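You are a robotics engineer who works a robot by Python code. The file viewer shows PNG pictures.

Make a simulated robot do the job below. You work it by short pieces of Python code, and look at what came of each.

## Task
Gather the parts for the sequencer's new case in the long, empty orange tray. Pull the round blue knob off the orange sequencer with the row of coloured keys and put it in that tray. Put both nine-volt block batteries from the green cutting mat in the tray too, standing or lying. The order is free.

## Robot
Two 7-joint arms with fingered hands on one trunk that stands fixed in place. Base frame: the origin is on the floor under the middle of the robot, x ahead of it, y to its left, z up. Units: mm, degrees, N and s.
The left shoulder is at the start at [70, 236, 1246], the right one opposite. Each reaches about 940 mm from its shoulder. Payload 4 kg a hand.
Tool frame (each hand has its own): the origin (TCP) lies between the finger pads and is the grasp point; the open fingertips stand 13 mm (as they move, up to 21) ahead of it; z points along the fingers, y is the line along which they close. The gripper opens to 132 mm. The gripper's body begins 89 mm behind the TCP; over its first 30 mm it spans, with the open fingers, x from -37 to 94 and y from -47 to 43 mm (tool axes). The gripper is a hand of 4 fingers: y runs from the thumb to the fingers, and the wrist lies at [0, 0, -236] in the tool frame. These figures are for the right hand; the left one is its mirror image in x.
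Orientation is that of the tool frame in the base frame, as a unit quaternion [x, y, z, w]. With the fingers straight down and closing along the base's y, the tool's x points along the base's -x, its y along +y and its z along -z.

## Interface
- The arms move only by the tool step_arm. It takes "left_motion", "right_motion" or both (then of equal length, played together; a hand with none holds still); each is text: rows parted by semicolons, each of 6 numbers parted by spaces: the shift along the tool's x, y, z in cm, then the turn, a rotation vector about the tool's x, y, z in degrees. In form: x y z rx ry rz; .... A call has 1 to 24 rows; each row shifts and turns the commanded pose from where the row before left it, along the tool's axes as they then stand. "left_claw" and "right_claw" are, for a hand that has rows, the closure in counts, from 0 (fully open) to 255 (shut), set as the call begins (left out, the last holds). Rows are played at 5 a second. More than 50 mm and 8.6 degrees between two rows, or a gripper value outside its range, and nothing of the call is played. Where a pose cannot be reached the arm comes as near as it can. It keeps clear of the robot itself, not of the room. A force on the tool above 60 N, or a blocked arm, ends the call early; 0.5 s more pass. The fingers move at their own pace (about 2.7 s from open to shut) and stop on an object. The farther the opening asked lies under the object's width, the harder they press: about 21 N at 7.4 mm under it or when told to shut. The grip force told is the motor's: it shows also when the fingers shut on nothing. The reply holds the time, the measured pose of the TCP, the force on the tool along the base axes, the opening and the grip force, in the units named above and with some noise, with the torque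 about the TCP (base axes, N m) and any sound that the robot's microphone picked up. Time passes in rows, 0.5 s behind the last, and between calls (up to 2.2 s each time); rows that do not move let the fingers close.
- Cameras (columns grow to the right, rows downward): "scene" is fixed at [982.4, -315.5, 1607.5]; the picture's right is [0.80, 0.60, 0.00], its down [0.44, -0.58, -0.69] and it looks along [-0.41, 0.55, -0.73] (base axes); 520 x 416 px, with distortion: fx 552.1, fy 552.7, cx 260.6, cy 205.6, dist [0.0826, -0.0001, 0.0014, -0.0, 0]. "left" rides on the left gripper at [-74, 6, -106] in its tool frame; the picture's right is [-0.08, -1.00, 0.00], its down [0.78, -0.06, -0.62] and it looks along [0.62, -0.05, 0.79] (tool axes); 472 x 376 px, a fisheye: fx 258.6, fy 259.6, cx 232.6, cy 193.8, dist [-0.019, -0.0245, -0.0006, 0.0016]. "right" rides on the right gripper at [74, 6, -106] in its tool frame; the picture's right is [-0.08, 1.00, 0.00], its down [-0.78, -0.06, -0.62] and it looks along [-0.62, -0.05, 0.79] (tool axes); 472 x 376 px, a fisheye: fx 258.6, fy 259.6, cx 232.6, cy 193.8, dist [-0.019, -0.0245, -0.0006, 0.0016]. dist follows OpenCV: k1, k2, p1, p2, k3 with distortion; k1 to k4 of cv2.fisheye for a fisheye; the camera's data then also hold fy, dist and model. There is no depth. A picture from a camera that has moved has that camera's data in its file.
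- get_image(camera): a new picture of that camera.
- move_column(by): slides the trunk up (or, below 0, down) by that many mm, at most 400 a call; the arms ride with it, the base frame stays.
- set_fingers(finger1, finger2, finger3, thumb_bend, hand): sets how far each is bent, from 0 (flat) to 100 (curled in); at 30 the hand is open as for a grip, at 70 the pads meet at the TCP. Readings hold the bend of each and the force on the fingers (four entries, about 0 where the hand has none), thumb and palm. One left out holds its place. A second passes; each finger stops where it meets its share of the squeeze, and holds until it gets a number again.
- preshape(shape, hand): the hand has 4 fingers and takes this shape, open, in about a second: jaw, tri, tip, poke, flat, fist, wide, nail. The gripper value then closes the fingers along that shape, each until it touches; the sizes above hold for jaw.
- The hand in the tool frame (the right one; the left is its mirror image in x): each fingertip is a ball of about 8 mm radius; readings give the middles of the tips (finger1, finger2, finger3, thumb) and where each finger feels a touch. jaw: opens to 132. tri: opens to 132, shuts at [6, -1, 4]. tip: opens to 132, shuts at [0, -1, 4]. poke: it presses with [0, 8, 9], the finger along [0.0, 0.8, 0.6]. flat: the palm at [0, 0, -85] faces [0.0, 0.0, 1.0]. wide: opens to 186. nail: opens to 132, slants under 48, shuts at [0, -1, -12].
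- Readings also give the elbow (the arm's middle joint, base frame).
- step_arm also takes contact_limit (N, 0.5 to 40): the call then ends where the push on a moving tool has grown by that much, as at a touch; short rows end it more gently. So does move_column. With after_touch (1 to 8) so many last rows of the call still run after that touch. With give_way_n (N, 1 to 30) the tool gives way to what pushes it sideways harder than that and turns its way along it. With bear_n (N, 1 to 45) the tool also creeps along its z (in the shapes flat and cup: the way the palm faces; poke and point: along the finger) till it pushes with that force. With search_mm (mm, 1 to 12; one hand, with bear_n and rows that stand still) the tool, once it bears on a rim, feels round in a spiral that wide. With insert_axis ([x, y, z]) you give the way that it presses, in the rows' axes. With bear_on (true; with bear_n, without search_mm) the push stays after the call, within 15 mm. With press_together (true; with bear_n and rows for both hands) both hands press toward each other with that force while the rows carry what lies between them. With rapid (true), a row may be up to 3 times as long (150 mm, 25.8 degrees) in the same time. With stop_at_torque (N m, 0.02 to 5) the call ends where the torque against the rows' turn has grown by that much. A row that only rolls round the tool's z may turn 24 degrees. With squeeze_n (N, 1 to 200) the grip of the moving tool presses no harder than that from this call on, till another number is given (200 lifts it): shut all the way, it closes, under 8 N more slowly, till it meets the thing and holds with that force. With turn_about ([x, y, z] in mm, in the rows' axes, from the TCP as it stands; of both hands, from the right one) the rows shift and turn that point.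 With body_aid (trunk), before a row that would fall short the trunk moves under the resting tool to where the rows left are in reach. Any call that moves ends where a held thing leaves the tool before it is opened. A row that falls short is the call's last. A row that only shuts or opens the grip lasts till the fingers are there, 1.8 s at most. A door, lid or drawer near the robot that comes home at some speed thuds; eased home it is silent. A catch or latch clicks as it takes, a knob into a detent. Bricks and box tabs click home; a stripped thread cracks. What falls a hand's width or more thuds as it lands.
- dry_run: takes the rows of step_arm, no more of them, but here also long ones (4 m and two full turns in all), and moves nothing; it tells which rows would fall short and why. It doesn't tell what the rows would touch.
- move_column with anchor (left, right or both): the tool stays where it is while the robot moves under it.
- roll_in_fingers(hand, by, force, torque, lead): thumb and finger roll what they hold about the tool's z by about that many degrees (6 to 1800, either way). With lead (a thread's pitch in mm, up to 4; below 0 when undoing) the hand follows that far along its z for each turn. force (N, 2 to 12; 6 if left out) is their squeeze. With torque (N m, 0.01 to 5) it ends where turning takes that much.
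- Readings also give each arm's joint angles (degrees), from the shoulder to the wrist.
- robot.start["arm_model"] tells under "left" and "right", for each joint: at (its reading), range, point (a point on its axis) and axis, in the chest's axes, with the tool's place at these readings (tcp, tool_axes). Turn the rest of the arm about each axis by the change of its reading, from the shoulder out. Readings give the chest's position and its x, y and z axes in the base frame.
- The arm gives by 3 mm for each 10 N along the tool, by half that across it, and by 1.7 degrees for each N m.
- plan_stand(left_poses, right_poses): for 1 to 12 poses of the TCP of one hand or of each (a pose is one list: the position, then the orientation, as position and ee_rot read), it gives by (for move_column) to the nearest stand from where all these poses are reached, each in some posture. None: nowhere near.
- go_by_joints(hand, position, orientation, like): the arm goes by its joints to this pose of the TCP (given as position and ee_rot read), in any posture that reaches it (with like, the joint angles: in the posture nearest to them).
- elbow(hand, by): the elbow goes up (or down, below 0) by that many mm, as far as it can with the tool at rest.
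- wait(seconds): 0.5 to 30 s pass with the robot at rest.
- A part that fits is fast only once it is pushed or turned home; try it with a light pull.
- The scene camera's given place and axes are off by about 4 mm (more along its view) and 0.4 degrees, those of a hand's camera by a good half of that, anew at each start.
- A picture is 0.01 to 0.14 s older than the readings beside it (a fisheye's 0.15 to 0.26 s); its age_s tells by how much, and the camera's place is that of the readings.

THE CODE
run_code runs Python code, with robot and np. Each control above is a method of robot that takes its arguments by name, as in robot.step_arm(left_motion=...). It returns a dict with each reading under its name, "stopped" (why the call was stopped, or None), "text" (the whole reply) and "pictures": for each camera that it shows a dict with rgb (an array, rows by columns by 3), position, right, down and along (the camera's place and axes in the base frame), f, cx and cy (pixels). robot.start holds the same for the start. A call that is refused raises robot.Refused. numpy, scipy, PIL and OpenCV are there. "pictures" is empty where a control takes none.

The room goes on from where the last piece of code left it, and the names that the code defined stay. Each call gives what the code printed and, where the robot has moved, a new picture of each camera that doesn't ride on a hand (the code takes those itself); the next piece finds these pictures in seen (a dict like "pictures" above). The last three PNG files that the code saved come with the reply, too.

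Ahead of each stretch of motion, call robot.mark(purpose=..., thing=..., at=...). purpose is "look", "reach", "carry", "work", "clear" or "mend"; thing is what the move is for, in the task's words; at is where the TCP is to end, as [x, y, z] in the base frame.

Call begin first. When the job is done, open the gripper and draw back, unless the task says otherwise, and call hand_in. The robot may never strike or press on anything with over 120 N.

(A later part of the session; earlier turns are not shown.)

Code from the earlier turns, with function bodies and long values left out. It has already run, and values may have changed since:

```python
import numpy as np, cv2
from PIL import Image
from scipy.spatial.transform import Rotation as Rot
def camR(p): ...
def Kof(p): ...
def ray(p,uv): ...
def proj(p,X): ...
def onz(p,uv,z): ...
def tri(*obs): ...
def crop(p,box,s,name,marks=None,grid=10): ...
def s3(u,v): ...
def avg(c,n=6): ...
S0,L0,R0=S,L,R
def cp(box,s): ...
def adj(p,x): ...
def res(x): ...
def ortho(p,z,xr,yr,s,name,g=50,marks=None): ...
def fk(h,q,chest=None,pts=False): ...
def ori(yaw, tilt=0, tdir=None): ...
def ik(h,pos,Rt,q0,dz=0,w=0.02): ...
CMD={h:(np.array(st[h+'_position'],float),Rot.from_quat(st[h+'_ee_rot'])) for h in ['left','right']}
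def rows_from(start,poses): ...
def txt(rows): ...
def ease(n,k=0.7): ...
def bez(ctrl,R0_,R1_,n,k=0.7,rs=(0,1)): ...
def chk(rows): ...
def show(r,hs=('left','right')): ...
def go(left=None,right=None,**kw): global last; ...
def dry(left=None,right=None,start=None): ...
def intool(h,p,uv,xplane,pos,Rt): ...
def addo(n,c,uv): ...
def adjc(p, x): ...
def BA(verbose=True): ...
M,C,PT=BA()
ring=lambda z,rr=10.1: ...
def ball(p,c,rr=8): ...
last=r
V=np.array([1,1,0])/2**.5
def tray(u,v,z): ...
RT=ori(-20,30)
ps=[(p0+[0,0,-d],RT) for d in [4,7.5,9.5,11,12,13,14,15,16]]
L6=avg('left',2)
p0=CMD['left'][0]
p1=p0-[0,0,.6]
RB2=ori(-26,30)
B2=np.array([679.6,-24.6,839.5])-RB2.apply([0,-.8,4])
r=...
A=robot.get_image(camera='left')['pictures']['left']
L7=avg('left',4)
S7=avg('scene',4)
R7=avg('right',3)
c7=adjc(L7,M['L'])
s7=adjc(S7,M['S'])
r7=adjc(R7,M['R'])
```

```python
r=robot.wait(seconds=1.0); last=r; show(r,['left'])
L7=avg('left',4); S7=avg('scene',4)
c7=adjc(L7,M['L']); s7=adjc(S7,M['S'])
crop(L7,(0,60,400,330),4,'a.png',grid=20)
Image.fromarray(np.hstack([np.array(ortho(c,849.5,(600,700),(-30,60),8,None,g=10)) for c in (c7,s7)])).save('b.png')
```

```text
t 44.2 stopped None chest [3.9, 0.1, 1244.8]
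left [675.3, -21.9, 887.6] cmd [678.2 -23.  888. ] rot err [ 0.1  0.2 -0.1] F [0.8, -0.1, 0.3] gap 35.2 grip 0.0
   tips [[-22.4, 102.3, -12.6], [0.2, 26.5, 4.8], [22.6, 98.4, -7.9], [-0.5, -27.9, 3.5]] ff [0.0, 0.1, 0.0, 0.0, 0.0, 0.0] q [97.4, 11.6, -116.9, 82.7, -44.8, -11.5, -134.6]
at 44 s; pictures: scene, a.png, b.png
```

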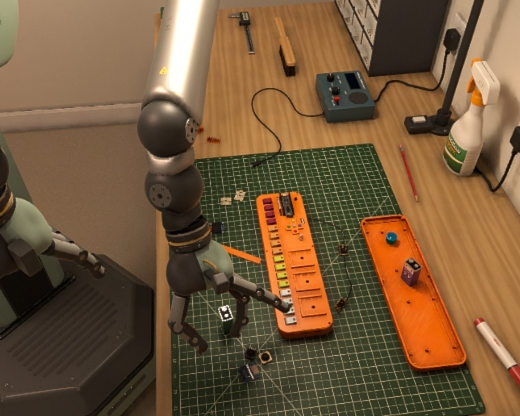

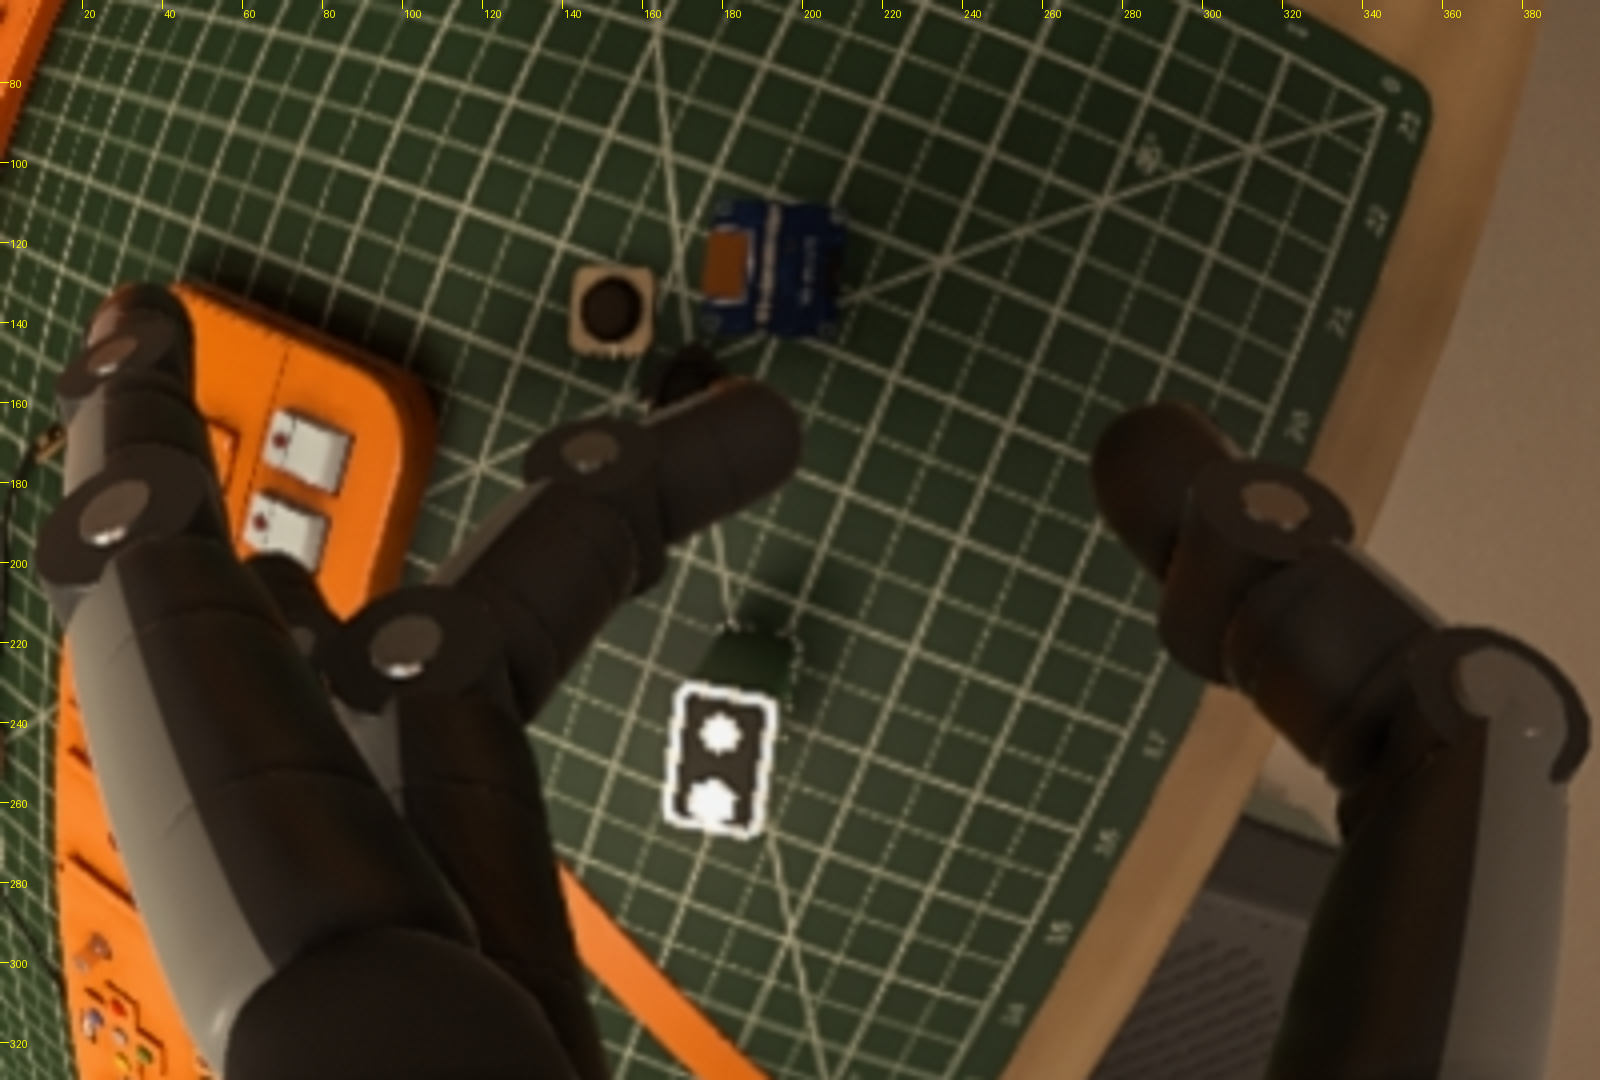

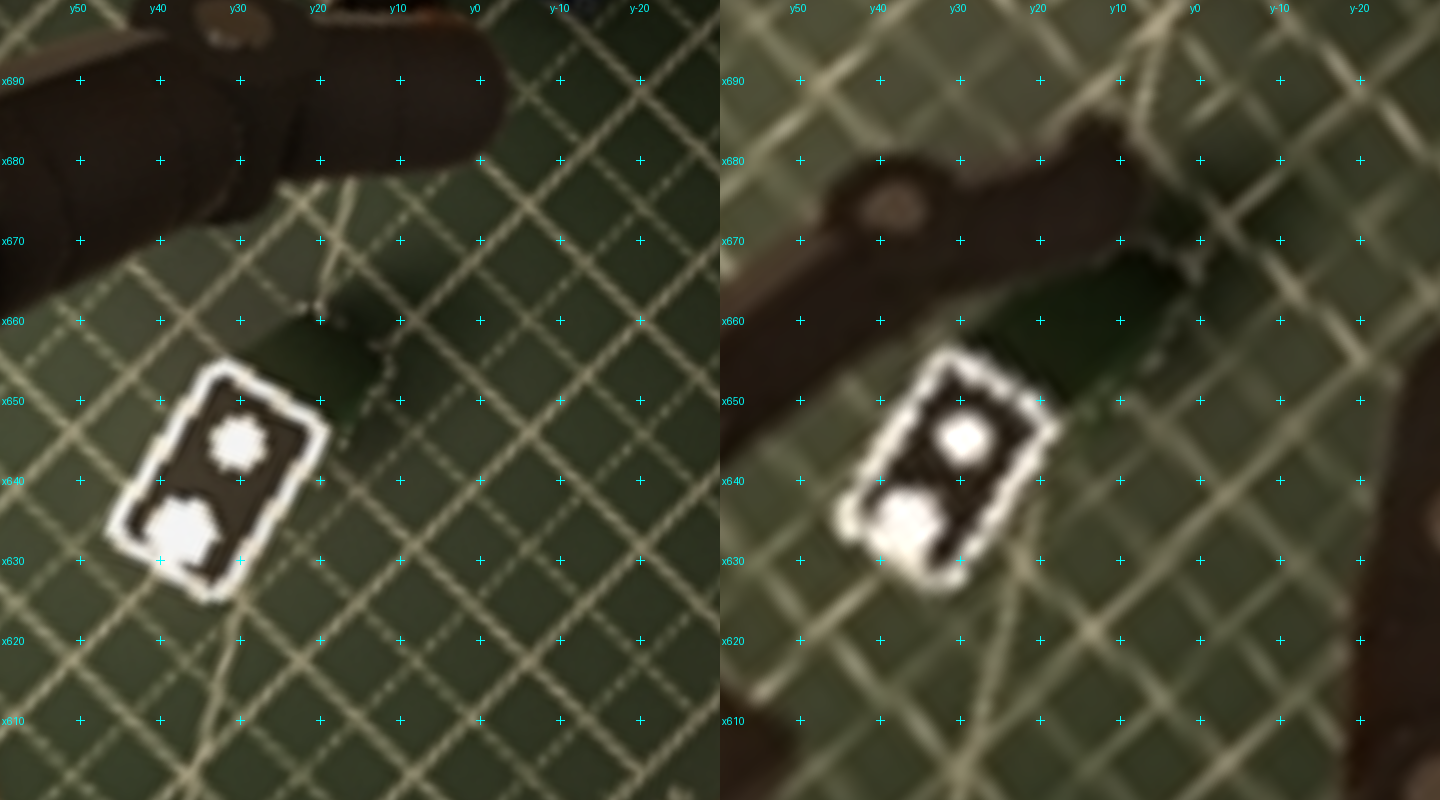

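```python
RB2=ori(-33,27)*Rot.from_euler('x',-8,degrees=True)
G2=np.array([640.2,32.6,841.]); B2=G2-RB2.apply([0,-.8,4]); print(B2)
for t in ([23,98.4,-7.9],[23,90,-3],[23,82,2],[-23,102,-12],[0,13.7,4.9],[0,-14,2.8]):
    X=B2+RB2.apply(t); print(t,X,'v',round(float((X-[648,203,0])@V),1))
CMD['left']=(np.array(last['left_position']),CMD['left'][1]); p0=CMD['left'][0]
pl=bez([p0,B2+[4,-6,48],B2+[0,0,34]],CMD['left'][1],RB2,6,k=.9)
robot.mark(purpose='reach',thing='green nine-volt battery',at=[float(v) for v in B2])
r=go(pl); show(r,['left'])
L8=robot.get_image(camera='left')['pictures']['left']; S8=avg('scene',3)
c8=adjc(L8,M['L']); s8=adjc(S8,M['S'])
crop(L8,(0,60,400,330),3,'a.png',grid=20)
Image.fromarray(np.hstack([np.array(ortho(c,849.5,(610,670),(0,60),10,None,g=10,marks=[G2])) for c in (c8,s8)])).save('b.png')
```

```text
[638.8  33.8 844.6]
[23, 98.4, -7.9] [665.9 131.1 853.4] v -38.2
[23, 90, -3] [664.  123.2 848. ] v -45.1
[23, 82, 2] [662.4 115.6 842.6] v -51.6
[-23, 102, -12] [700.1 112.4 878.3] v -27.2
[0, 13.7, 4.9] [647.7  45.  842. ] v -111.9
[0, -14, 2.8] [633.2  21.3 840.4] v -138.9
t 46.4 stopped None chest [3.8, 0.3, 1244.8]
left [639.4, 32.3, 878.0] cmd [638.8  33.8 878.6] rot err [-0.1 -0.   0.1] F [-0.7, -0.8, 1.2] gap 35.2 grip 0.0
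   tips [[-22.4, 102.3, -12.6], [0.2, 26.5, 4.8], [22.6, 98.4, -7.9], [-0.5, -27.9, 3.5]] ff [0.1, 0.0, 0.0, 0.1, 0.0, 0.0] q [100.2, 16.7, -120.4, 93.8, -47.9, -16.8, -135.7]
  > left joints allow a turn about the tool's z of: [50.0, -340.0]
at 46 s; pictures: scene, a.png, b.png
```

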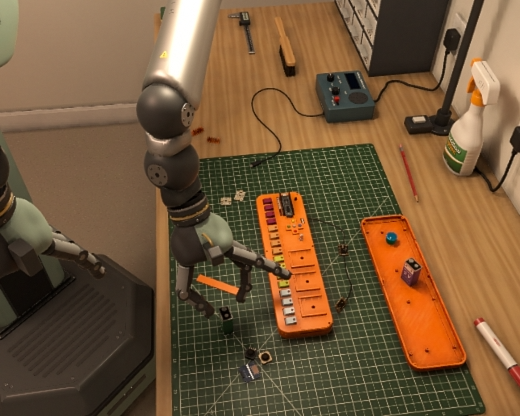

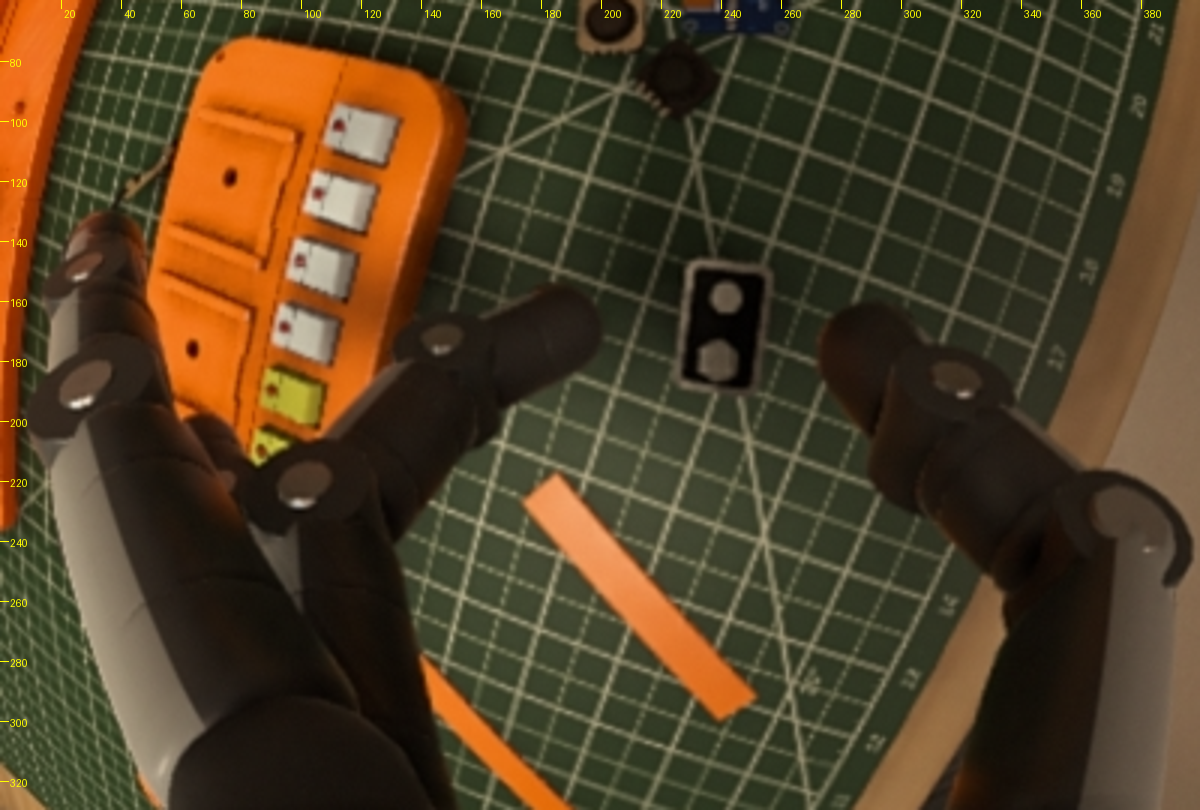

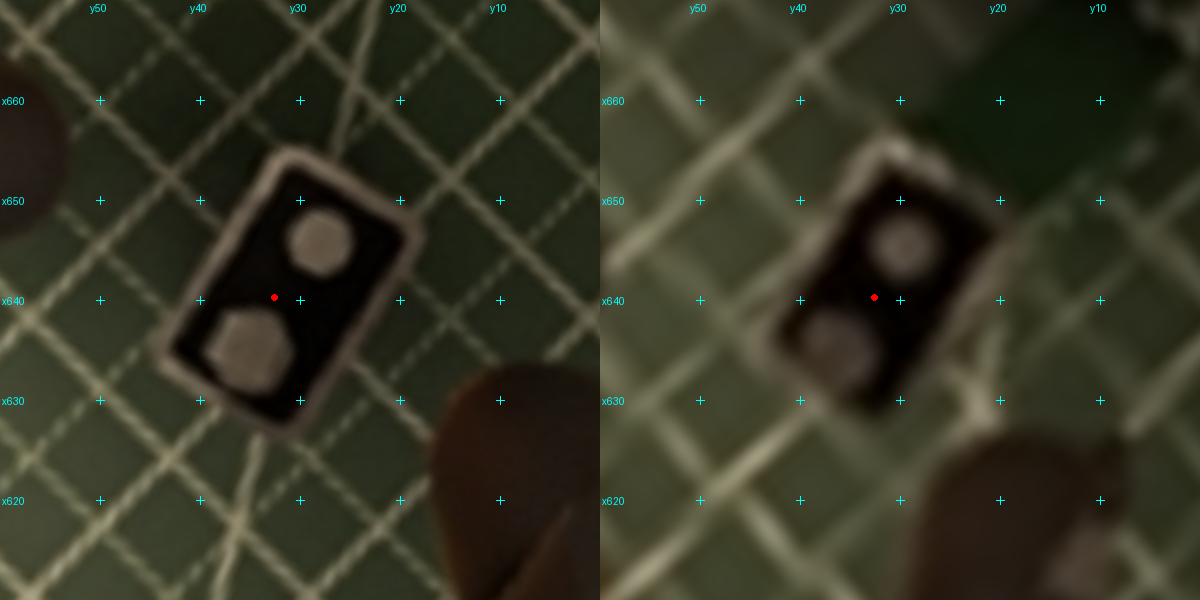

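```python
G2=np.array([640.7,31.4,841.]); B2=G2-RB2.apply([0,-.8,4])
CMD['left']=(np.array(last['left_position']),RB2)
r=go(bez([CMD['left'][0],B2+[0,0,18],B2],RB2,RB2,5,k=.9)); show(r,['left'])
L9=robot.get_image(camera='left')['pictures']['left']; c9=adjc(L9,M['L'])
crop(L9,(20,100,320,260),5,'a.png',grid=20)
lp=np.array(last['left_position']); lR=Rot.from_quat(last['left_ee_rot'])
ortho(c9,849.5,(610,670),(0,60),10,'b.png',g=10,marks=[G2,lp+lR.apply([0,-.8,4])])
print([lp+lR.apply(t) for t in last['left_fingertips']])
```

```text
t 47.7 stopped None chest [3.8, 0.3, 1244.8]
left [639.9, 35.1, 844.7] cmd [639.3  32.6 844.6] rot err [-0.1 -0.   0.1] F [-0.3, -0.4, -0.6] gap 35.2 grip 0.0
   tips [[-22.4, 102.3, -12.6], [0.2, 26.5, 4.8], [22.6, 98.4, -7.9], [-0.5, -27.9, 3.5]] ff [0.1, 0.0, 0.0, 0.0, 0.0, 0.0] q [96.7, 16.0, -122.0, 91.6, -44.9, -18.7, -137.5]
  > left joints allow a turn about the tool's z of: [50.0, -360.0]
[array([700.6, 114.5, 878.5]), array([654.8,  57.5, 843.6]), array([667.2, 132.2, 853.4]), array([628.3,  10.2, 838.4])]
at 48 s; pictures: scene, a.png, b.png
```

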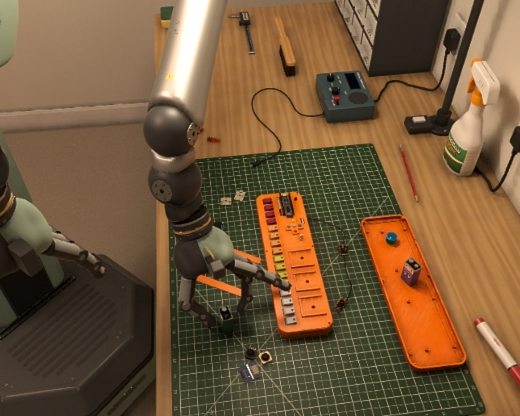

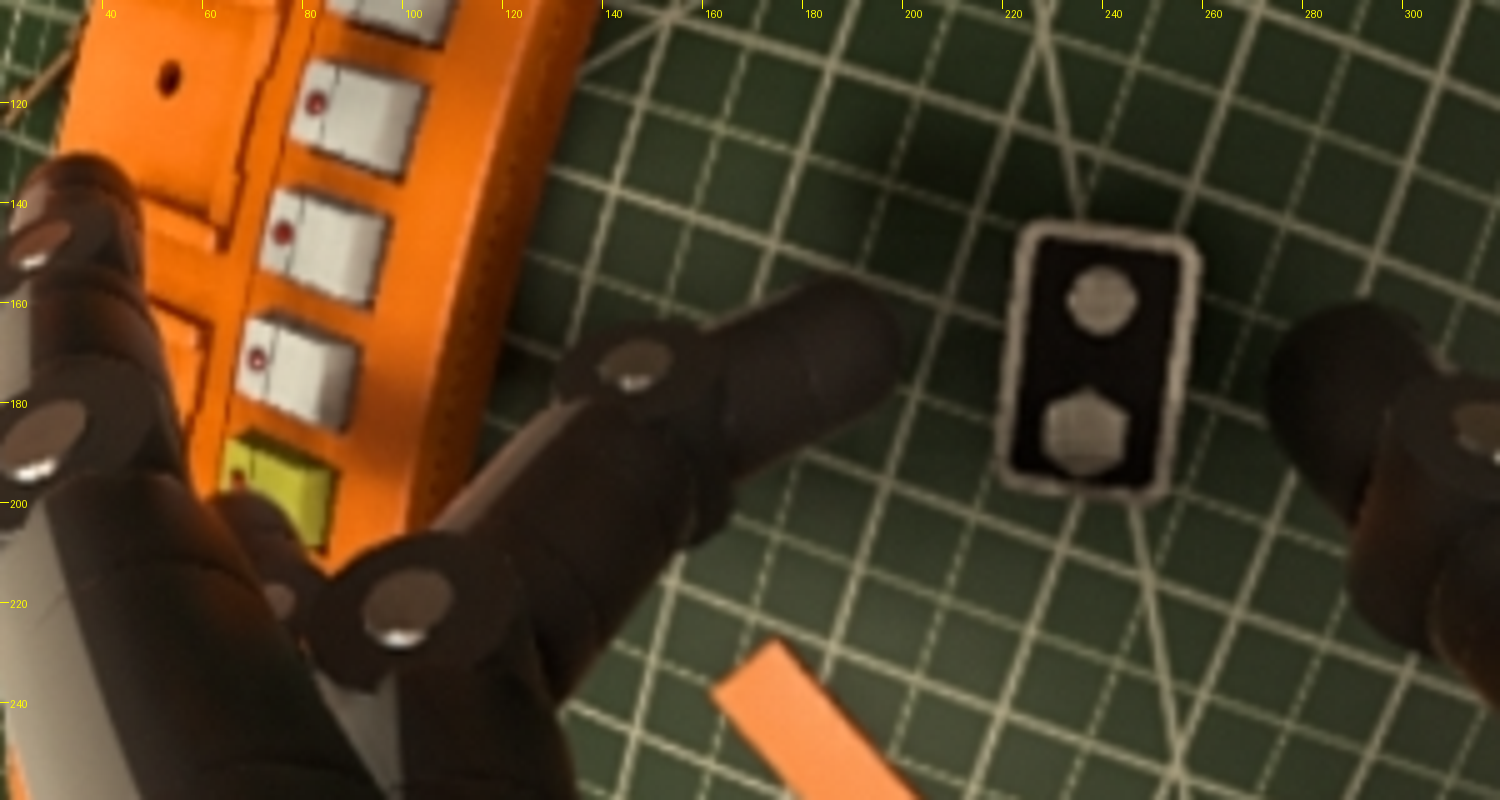

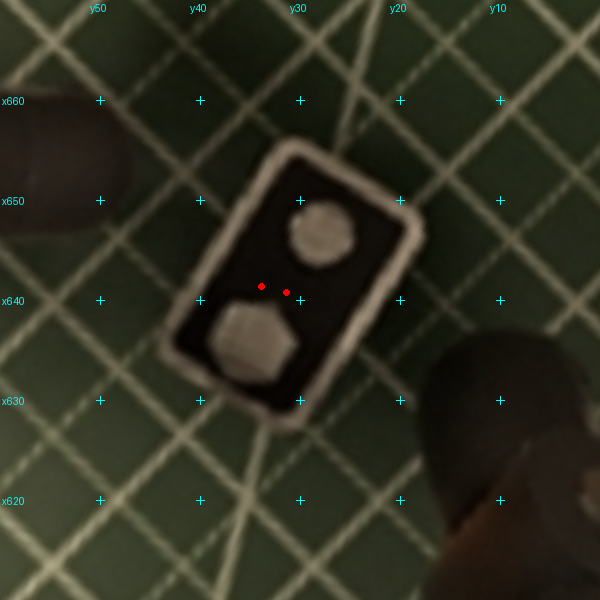

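```python
CMD['left']=(np.array(last['left_position']),RB2)
g=CMD['left'][0]+[-.3,-3.2,.3]
r=go([(g,RB2)]*4,left_claw=255,squeeze_n=15); show(r,['left'])
lp=np.array(last['left_position']); lR=Rot.from_quat(last['left_ee_rot'])
print([lp+lR.apply(t) for t in last['left_fingertips']])
L9=robot.get_image(camera='left')['pictures']['left']; c9=adjc(L9,M['L'])
crop(L9,(20,100,320,260),5,'a.png',grid=20)
```

```text
t 49.0 stopped None chest [3.7, 0.3, 1244.8]
left [639.8, 31.6, 845.4] cmd [639.6  31.9 845. ] rot err [-0.2 -0.1  0.1] F [0.5, 0.6, 1.0] gap 10.8 grip 13.2
   tips [[-22.4, 102.3, -12.6], [0.9, 15.2, 5.7], [22.6, 98.4, -7.9], [0.3, -17.0, 3.9]] ff [0.1, 1.6, 0.0, 0.1, 1.4, 0.1] q [96.7, 15.6, -121.9, 91.4, -45.1, -18.7, -137.2]
  > left_touch: [-, [0.2, 8.0, 4.6], -, [-0.6, -8.5, 5.1]]
  > left joints allow a turn about the tool's z of: [50.0, -360.0]
[array([700.4, 111. , 879.3]), array([649.1,  44.5, 841.8]), array([667. , 128.8, 854.1]), array([633.1,  16.5, 839.7])]
at 49 s; pictures: scene, a.png
```

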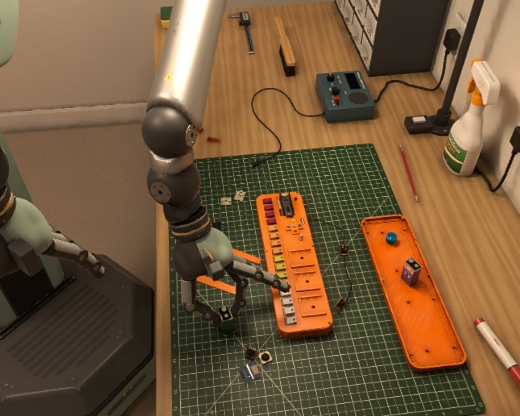

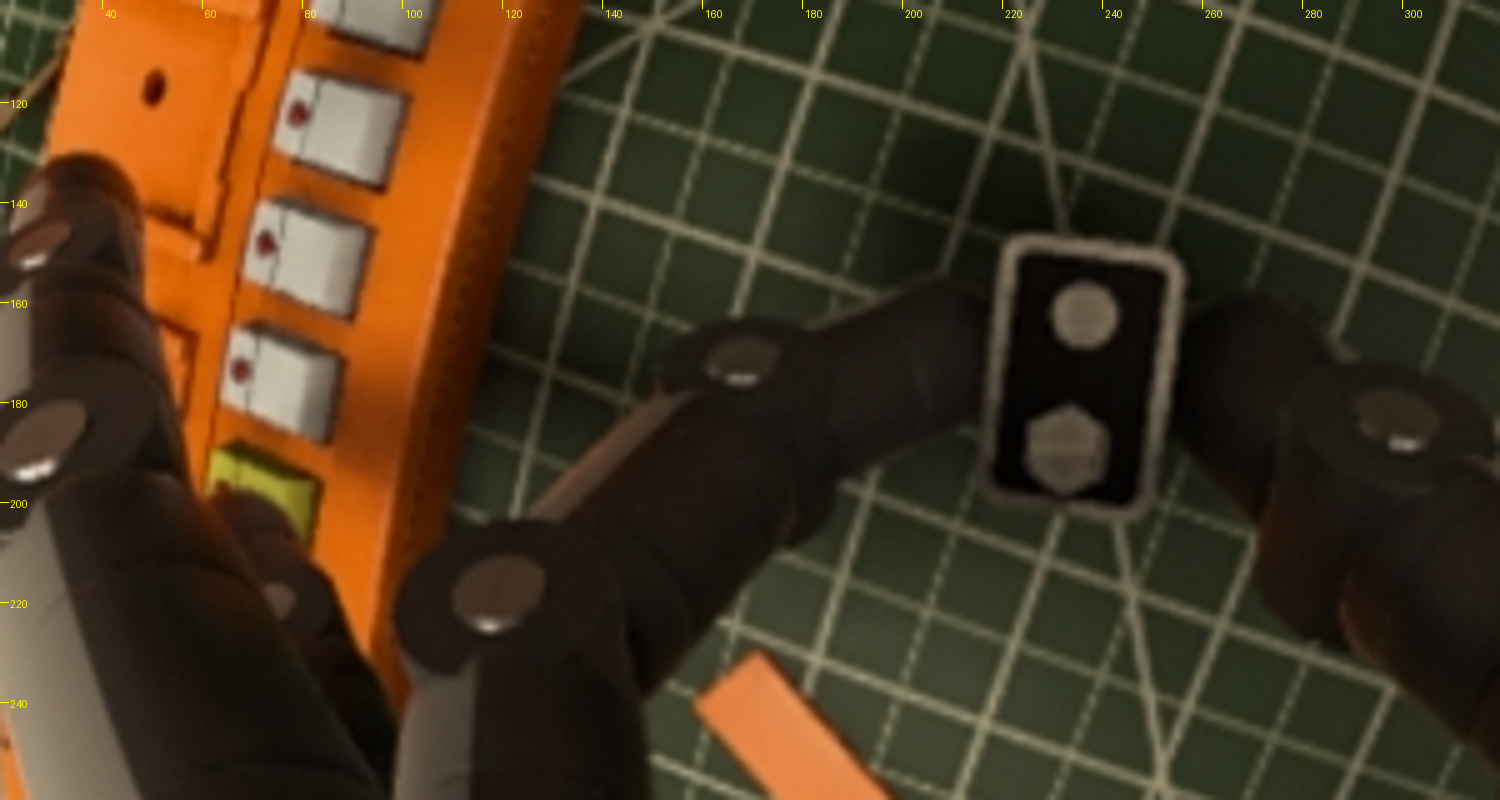

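```python
RT2=ori(-20,27)*Rot.from_euler('x',-8,degrees=True)
TB=tray(89,3,845)-RT2.apply([0,0,4]); TB[2]=848.7; print(TB)
p0=np.array(last['left_position']); CMD['left']=(p0,RB2)
pl=[(p0,RB2)]*2+bez([p0,p0+[0,0,125],TB+[-18,-30,125],TB+[0,0,12]],RB2,RT2,17,k=.85,rs=(.1,.85))
print(chk(rows_from(CMD['left'],pl)))
d=robot.dry_run(left_motion=txt(rows_from(CMD['left'],pl+[(TB-[0,0,3],RT2)]))); print(d['text'])
if 'every row is in reach' in d['text']:
    robot.mark(purpose='carry',thing='green nine-volt battery to the orange tray',at=[float(v) for v in TB])
    r=go(pl); show(r,['left'])
    L6=avg('left',1); S6=avg('scene',2)
    crop(L6,(100,40,400,300),4,'b.png',grid=20); crop(S6,(160,120,480,400),4,'c.png',grid=20)
```

```text
[797.7 326.3 848.7]
(19, np.float64(35.9), np.float64(1.5))
every row is in reach
left fingertips at the last pose, as now bent (base frame): [[840.0, 417.0, 880.0], [805.0, 340.0, 842.0], [802.0, 427.0, 855.0], [795.0, 310.0, 840.0]]
t 53.4 stopped None chest [5.0, 0.2, 1243.5]
left [798.4, 326.2, 858.6] cmd [797.7 326.3 860.7] rot err [-0.2 -0.1 -0.2] F [-0.3, 0.2, -1.1] gap 12.3 grip 14.7
   tips [[-22.5, 77.2, 3.3], [0.6, 13.0, 5.4], [22.6, 77.9, 2.9], [0.7, -15.3, 3.4]] ff [0.0, 13.4, 0.1, 0.0, 13.5, 0.1] q [94.2, 29.2, -127.5, 55.4, -36.2, 7.6, -160.8]
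  > left_touch: [-, [0.1, 7.4, 4.1], -, [0.0, -8.8, 2.8]]
  > left joints allow a turn about the tool's z of: [20.0, -360.0]
at 53 s; pictures: scene, b.png, c.png
```

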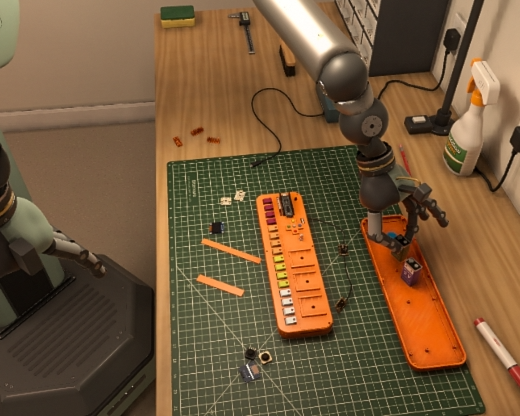

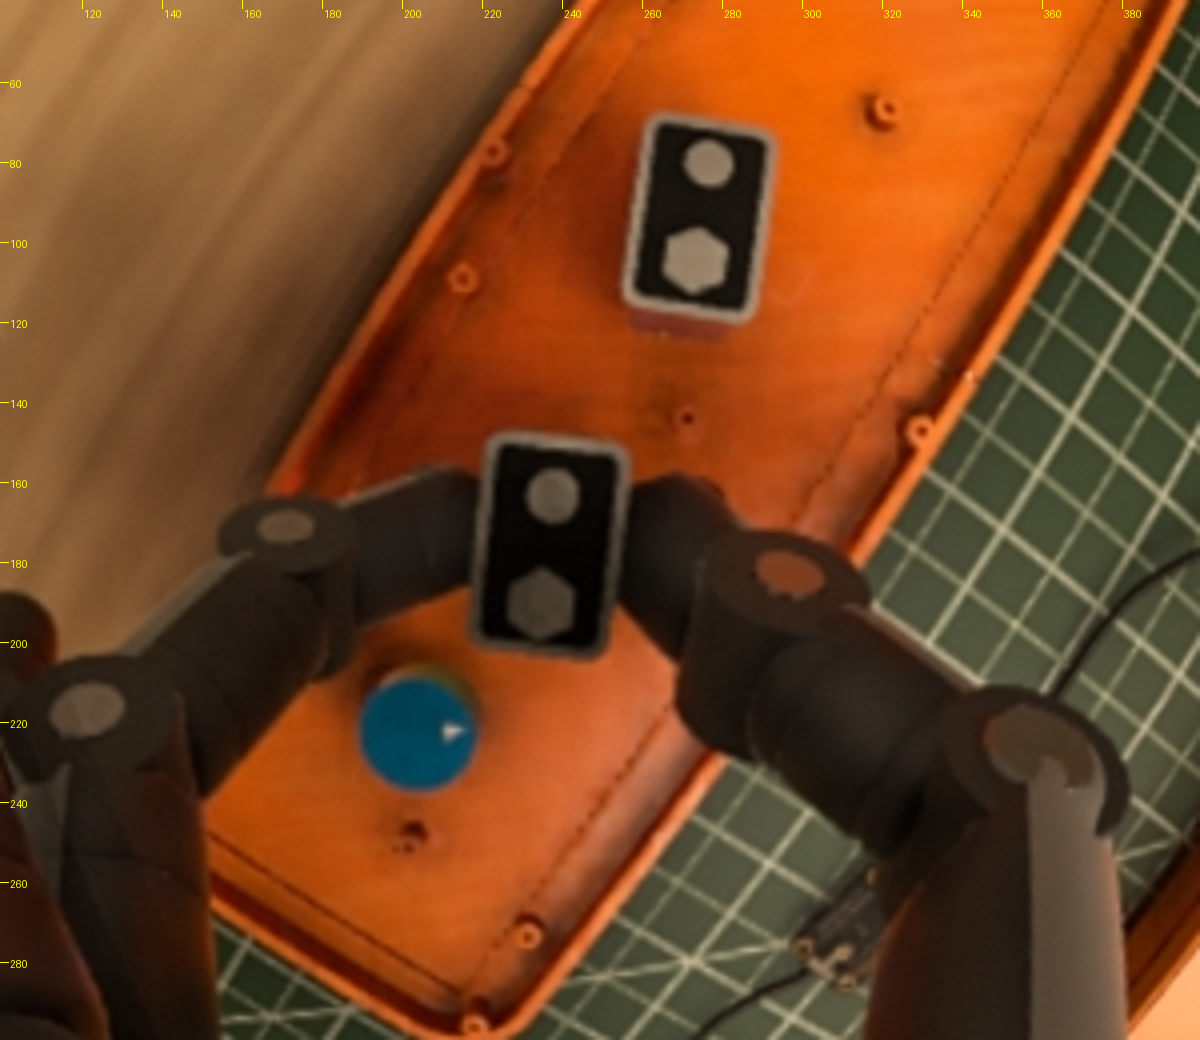

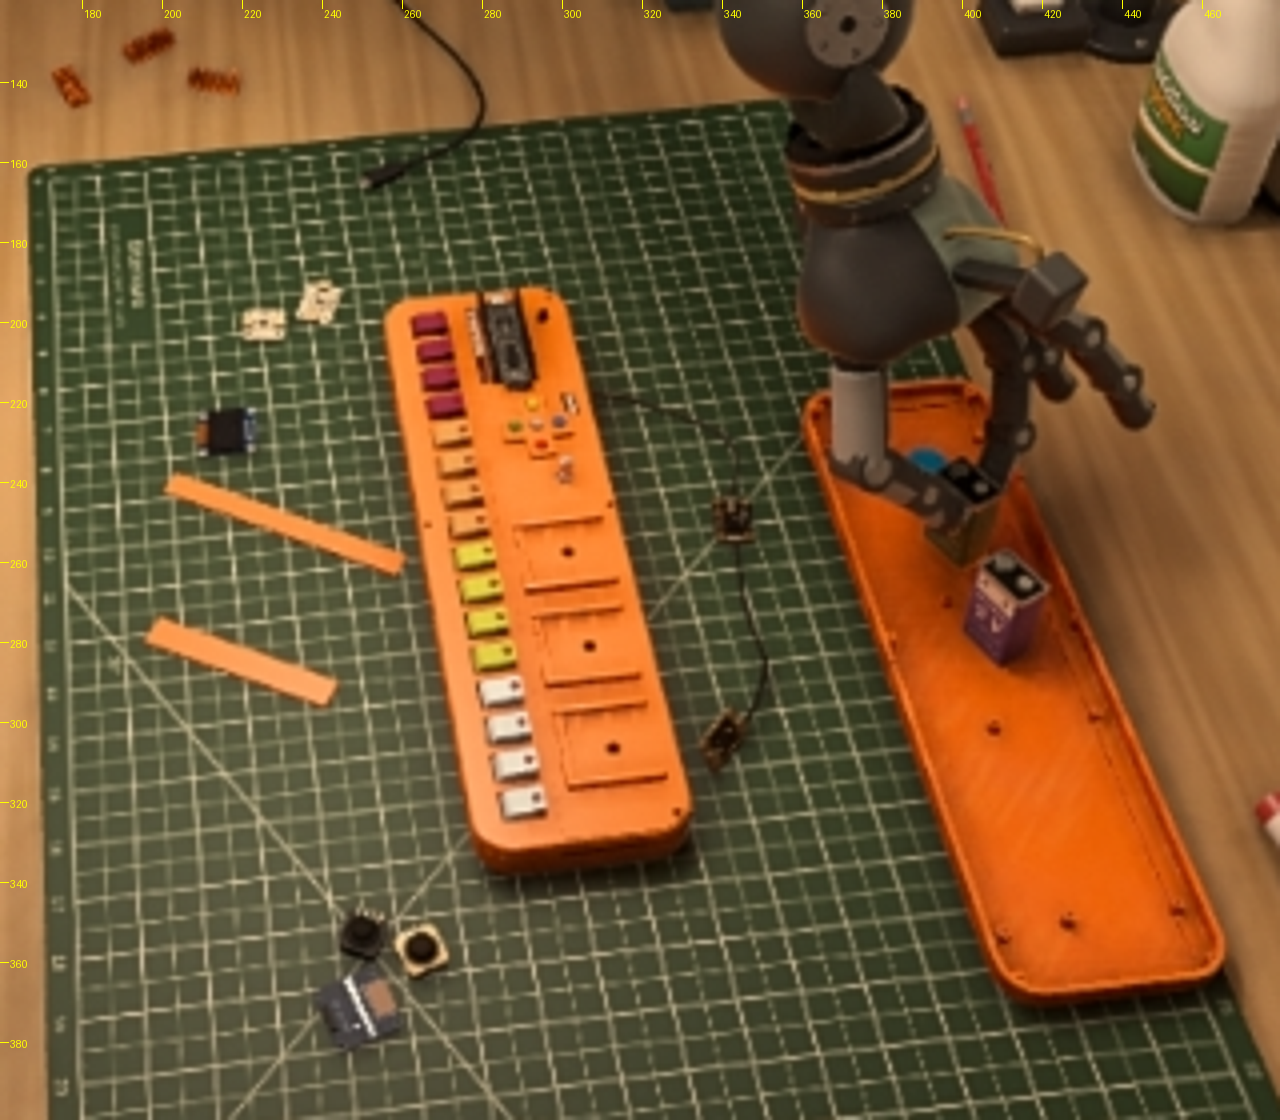

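```python
p0=np.array(last['left_position']); CMD['left']=(p0,RT2)
ps=[(p0+[0,0,-d],RT2) for d in [3.5,6,7.5,9,10,11,12,13,14]]
r=go(ps,contact_limit=3); show(r,['left'])
L6=avg('left',1); crop(L6,(100,40,400,300),3,'b.png',grid=20)
```

```text
t 55.4 stopped None chest [4.6, 0.0, 1243.6]
left [798.5, 326.4, 848.1] cmd [798.4 326.2 844.6] rot err [-0.3 -0.3 -0.2] F [0.0, 1.1, 2.0] gap 12.1 grip 15.2
   tips [[-22.5, 77.2, 3.3], [0.6, 13.0, 5.4], [22.6, 77.9, 2.9], [-0.2, -14.7, 3.0]] ff [0.1, 14.5, 0.0, 0.0, 14.3, 0.1] q [92.8, 28.6, -127.6, 53.8, -35.2, 7.9, -161.0]
  > left_touch: [-, [-0.7, 8.2, 5.2], -, [0.0, -8.8, 4.1]]
  > left joints allow a turn about the tool's z of: [20.0, -360.0]
at 55 s; pictures: scene, b.png
```

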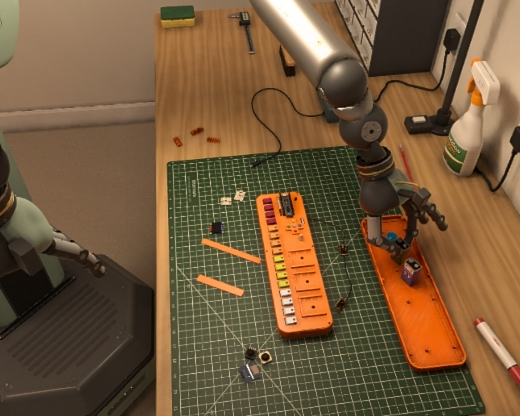

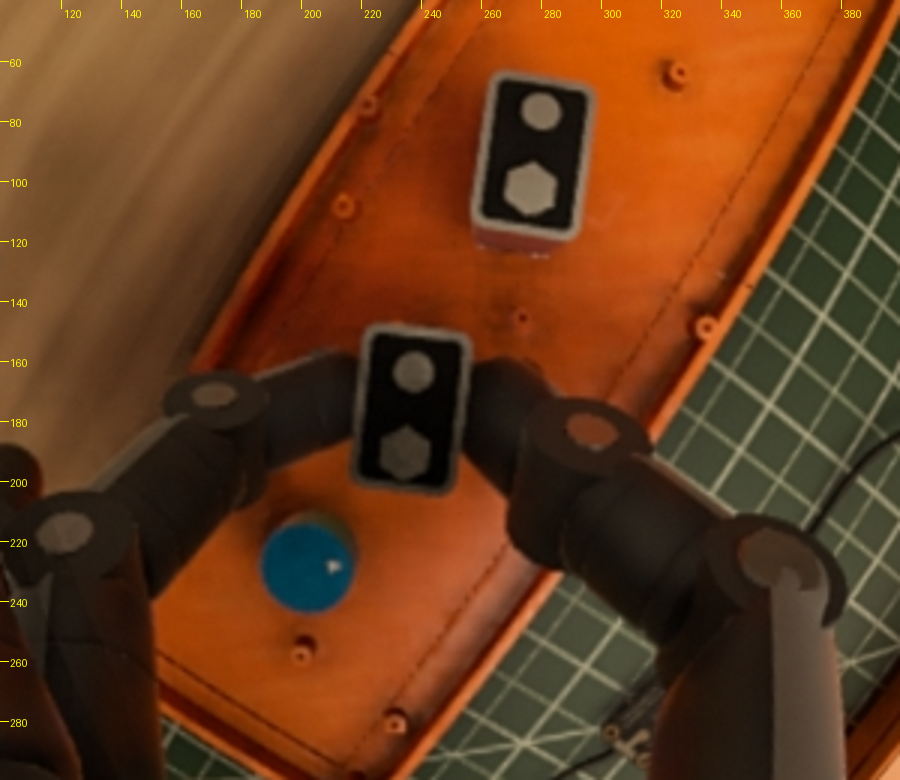

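```python
p1=np.array(last['left_position']); CMD['left']=(p1,RT2)
robot.mark(purpose='clear',thing='green nine-volt battery: let it go and draw back',at=[620,345,1060])
r=go([(p1,RT2)]*4,left_claw=186); show(r,['left'])
if r['left_finger_gap']>26:
    pl=bez([p1,p1+[0,0,110],[700,340,1030],[620,345,1060]],RT2,ori(-5,12),12,k=.8,rs=(.25,1))
    print(chk(rows_from(CMD['left'],pl)),[p[0] for p in pl[:4]])
    r=go(pl[:3]); 
    r=go(pl[3:],left_claw=0); show(r)
    r=robot.wait(seconds=1.0); last=r; show(r)
    S9=avg('scene',5)
    crop(S9,(150,120,490,400),4,'a.png',grid=20)
    df=np.abs(S9['rgb'].astype(float)-S0['rgb']).max(2); Image.fromarray(np.clip(df*3,0,255).astype(np.uint8)).resize((1040,832)).save('b.png')
```

```text
t 57.6 stopped None chest [5.0, 0.1, 1243.5]
left [797.7, 326.2, 847.2] cmd [798.5 326.4 848.1] rot err [-0.2 -0.2 -0.3] F [-0.4, 0.5, -0.2] gap 36.0 grip 0.1
   tips [[-23.4, 101.6, -11.1], [-0.7, 25.7, 5.0], [22.7, 98.4, -9.0], [0.3, -28.2, 4.5]] ff [0.0, 0.0, 0.0, 0.0, 0.0, 0.1] q [92.7, 28.6, -127.7, 53.8, -35.2, 7.9, -161.0]
  > left joints allow a turn about the tool's z of: [20.0, -360.0]
(12, np.float64(35.5), np.float64(3.3)) [array([798.3, 326.4, 857. ]), array([796.7, 326.6, 873.7]), array([791.7, 327.3, 896.8]), array([781.4, 328.7, 924.3])]
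t 61.0 stopped None chest [5.0, 1.4, 1246.0]
left [621.0, 346.0, 1059.7] cmd [ 620.  345. 1060.] rot err [-0.  -0.2 -0.2] F [0.1, -0.4, 0.1] gap 131.9 grip 0.1
   tips [[-23.4, 101.6, -11.1], [0.1, 74.6, 6.5], [22.9, 97.8, -9.2], [-0.2, -74.5, 4.2]] ff [0.0, 0.0, 0.1, 0.0, 0.0, 0.0] q [125.3, 46.6, -123.7, 89.7, -72.9, 16.4, -144.2]
right [560.2, -190.3, 1074.1] cmd [ 559.5 -189.2 1075.6] rot err [0. 0. 0.] F [0.6, 0.2, 0.5] gap 131.8 grip 0.1
   tips [[23.6, 73.6, 5.5], [-0.3, 73.6, 6.0], [-23.7, 73.3, 6.5], [-0.2, -76.3, 3.1]] ff [0.0, 0.0, 0.0, 0.0, 0.1, 0.0] q [127.6, 28.5, -122.1, 95.1, -74.9, 30.9, 61.6]
  > left joints allow a turn about the tool's z of: [30.0, -320.0]
t 62.0 stopped None chest [4.8, 1.7, 1246.1]
left [620.9, 346.4, 1059.7] cmd [ 620.  345. 1060.] rot err [-0.  -0.2 -0.2] F [-0.1, -0.2, 0.8] gap 131.9 grip 0.0
   tips [[-23.4, 101.6, -11.1], [0.1, 74.6, 6.5], [22.9, 97.8, -9.2], [-0.2, -74.5, 4.2]] ff [0.0, 0.0, 0.0, 0.1, 0.1, 0.0] q [125.3, 46.6, -123.7, 89.7, -72.9, 16.4, -144.2]
right [559.9, -190.1, 1074.3] cmd [ 559.5 -189.2 1075.6] rot err [0. 0. 0.] F [-0.6, 0.4, 0.5] gap 131.8 grip 0.1
   tips [[23.6, 73.6, 5.5], [-0.3, 73.6, 6.0], [-23.7, 73.3, 6.5], [-0.2, -76.3, 3.1]] ff [0.0, 0.0, 0.0, 0.0, 0.1, 0.0] q [127.6, 28.5, -122.1, 95.1, -74.9, 30.9, 61.6]
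at 62 s; pictures: scene, a.png, b.png
```

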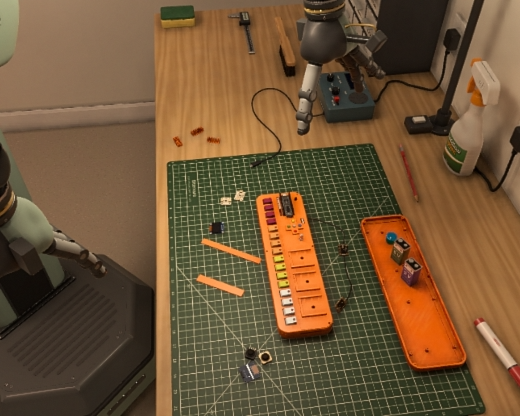

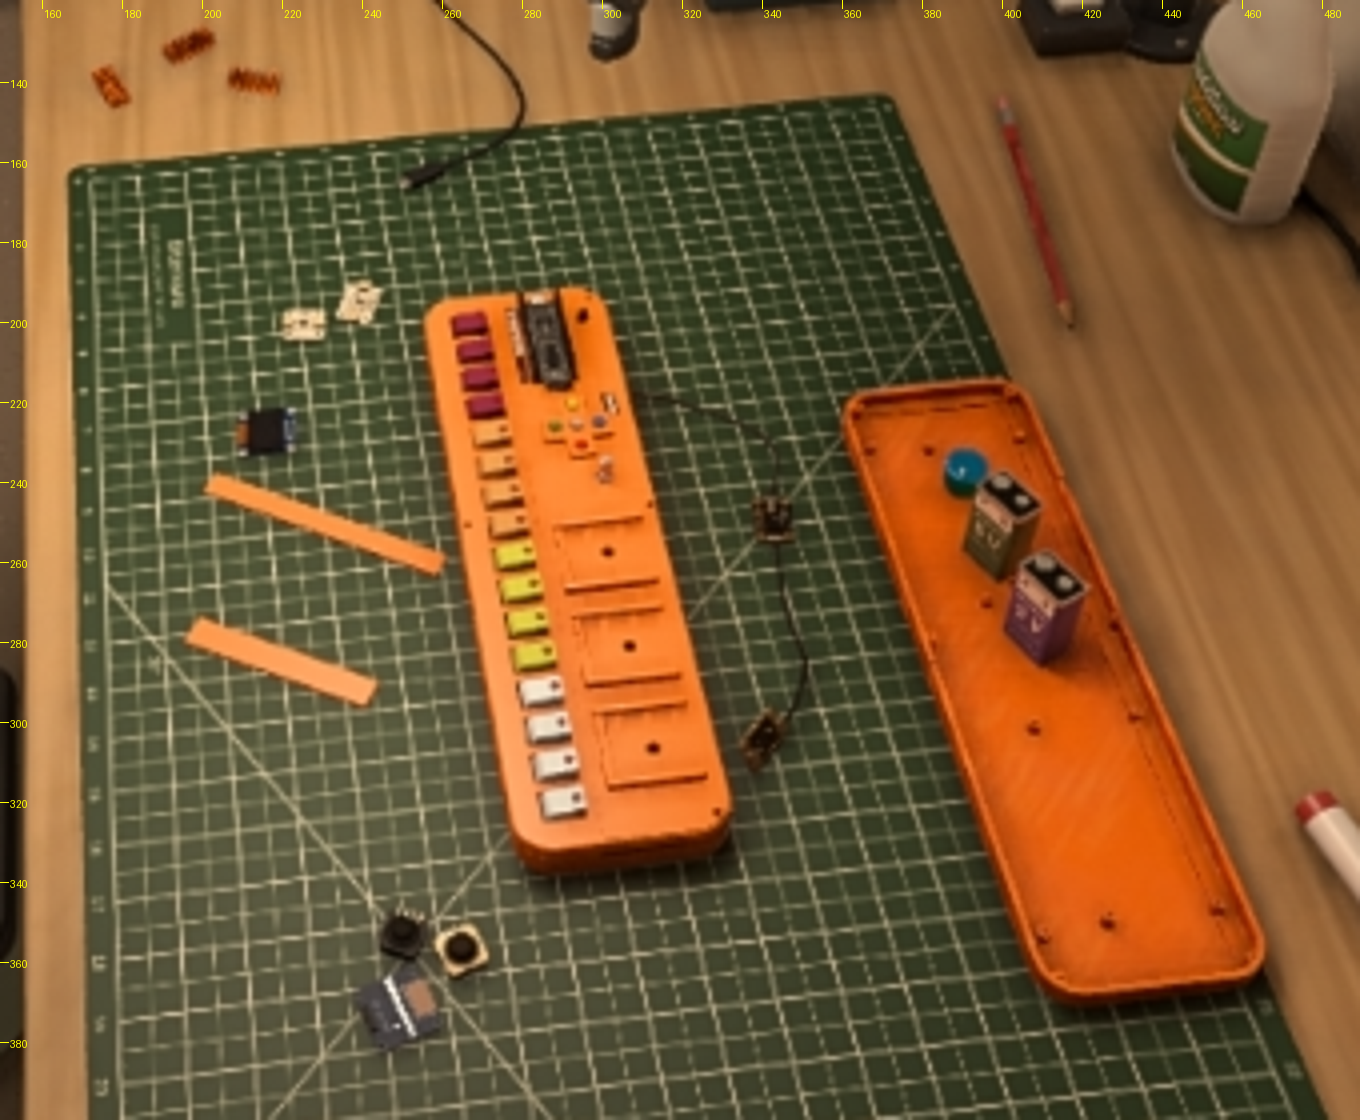

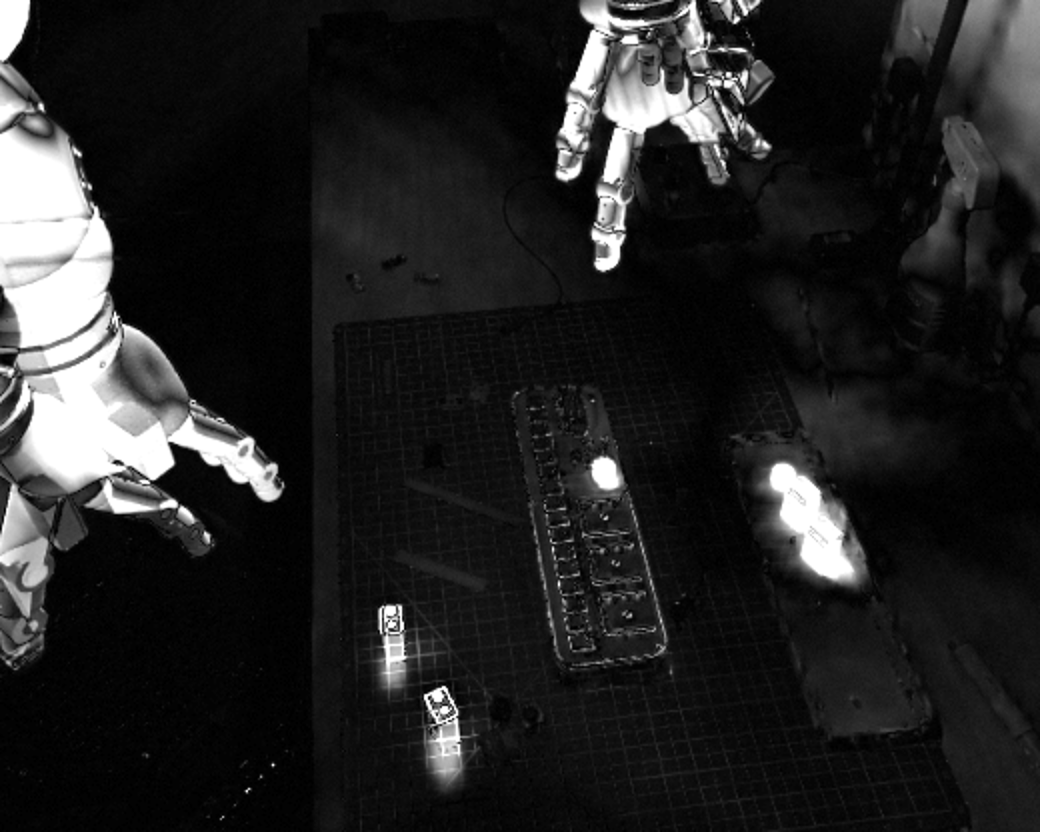

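Request:
hand_in()

```text
Handed in.
```

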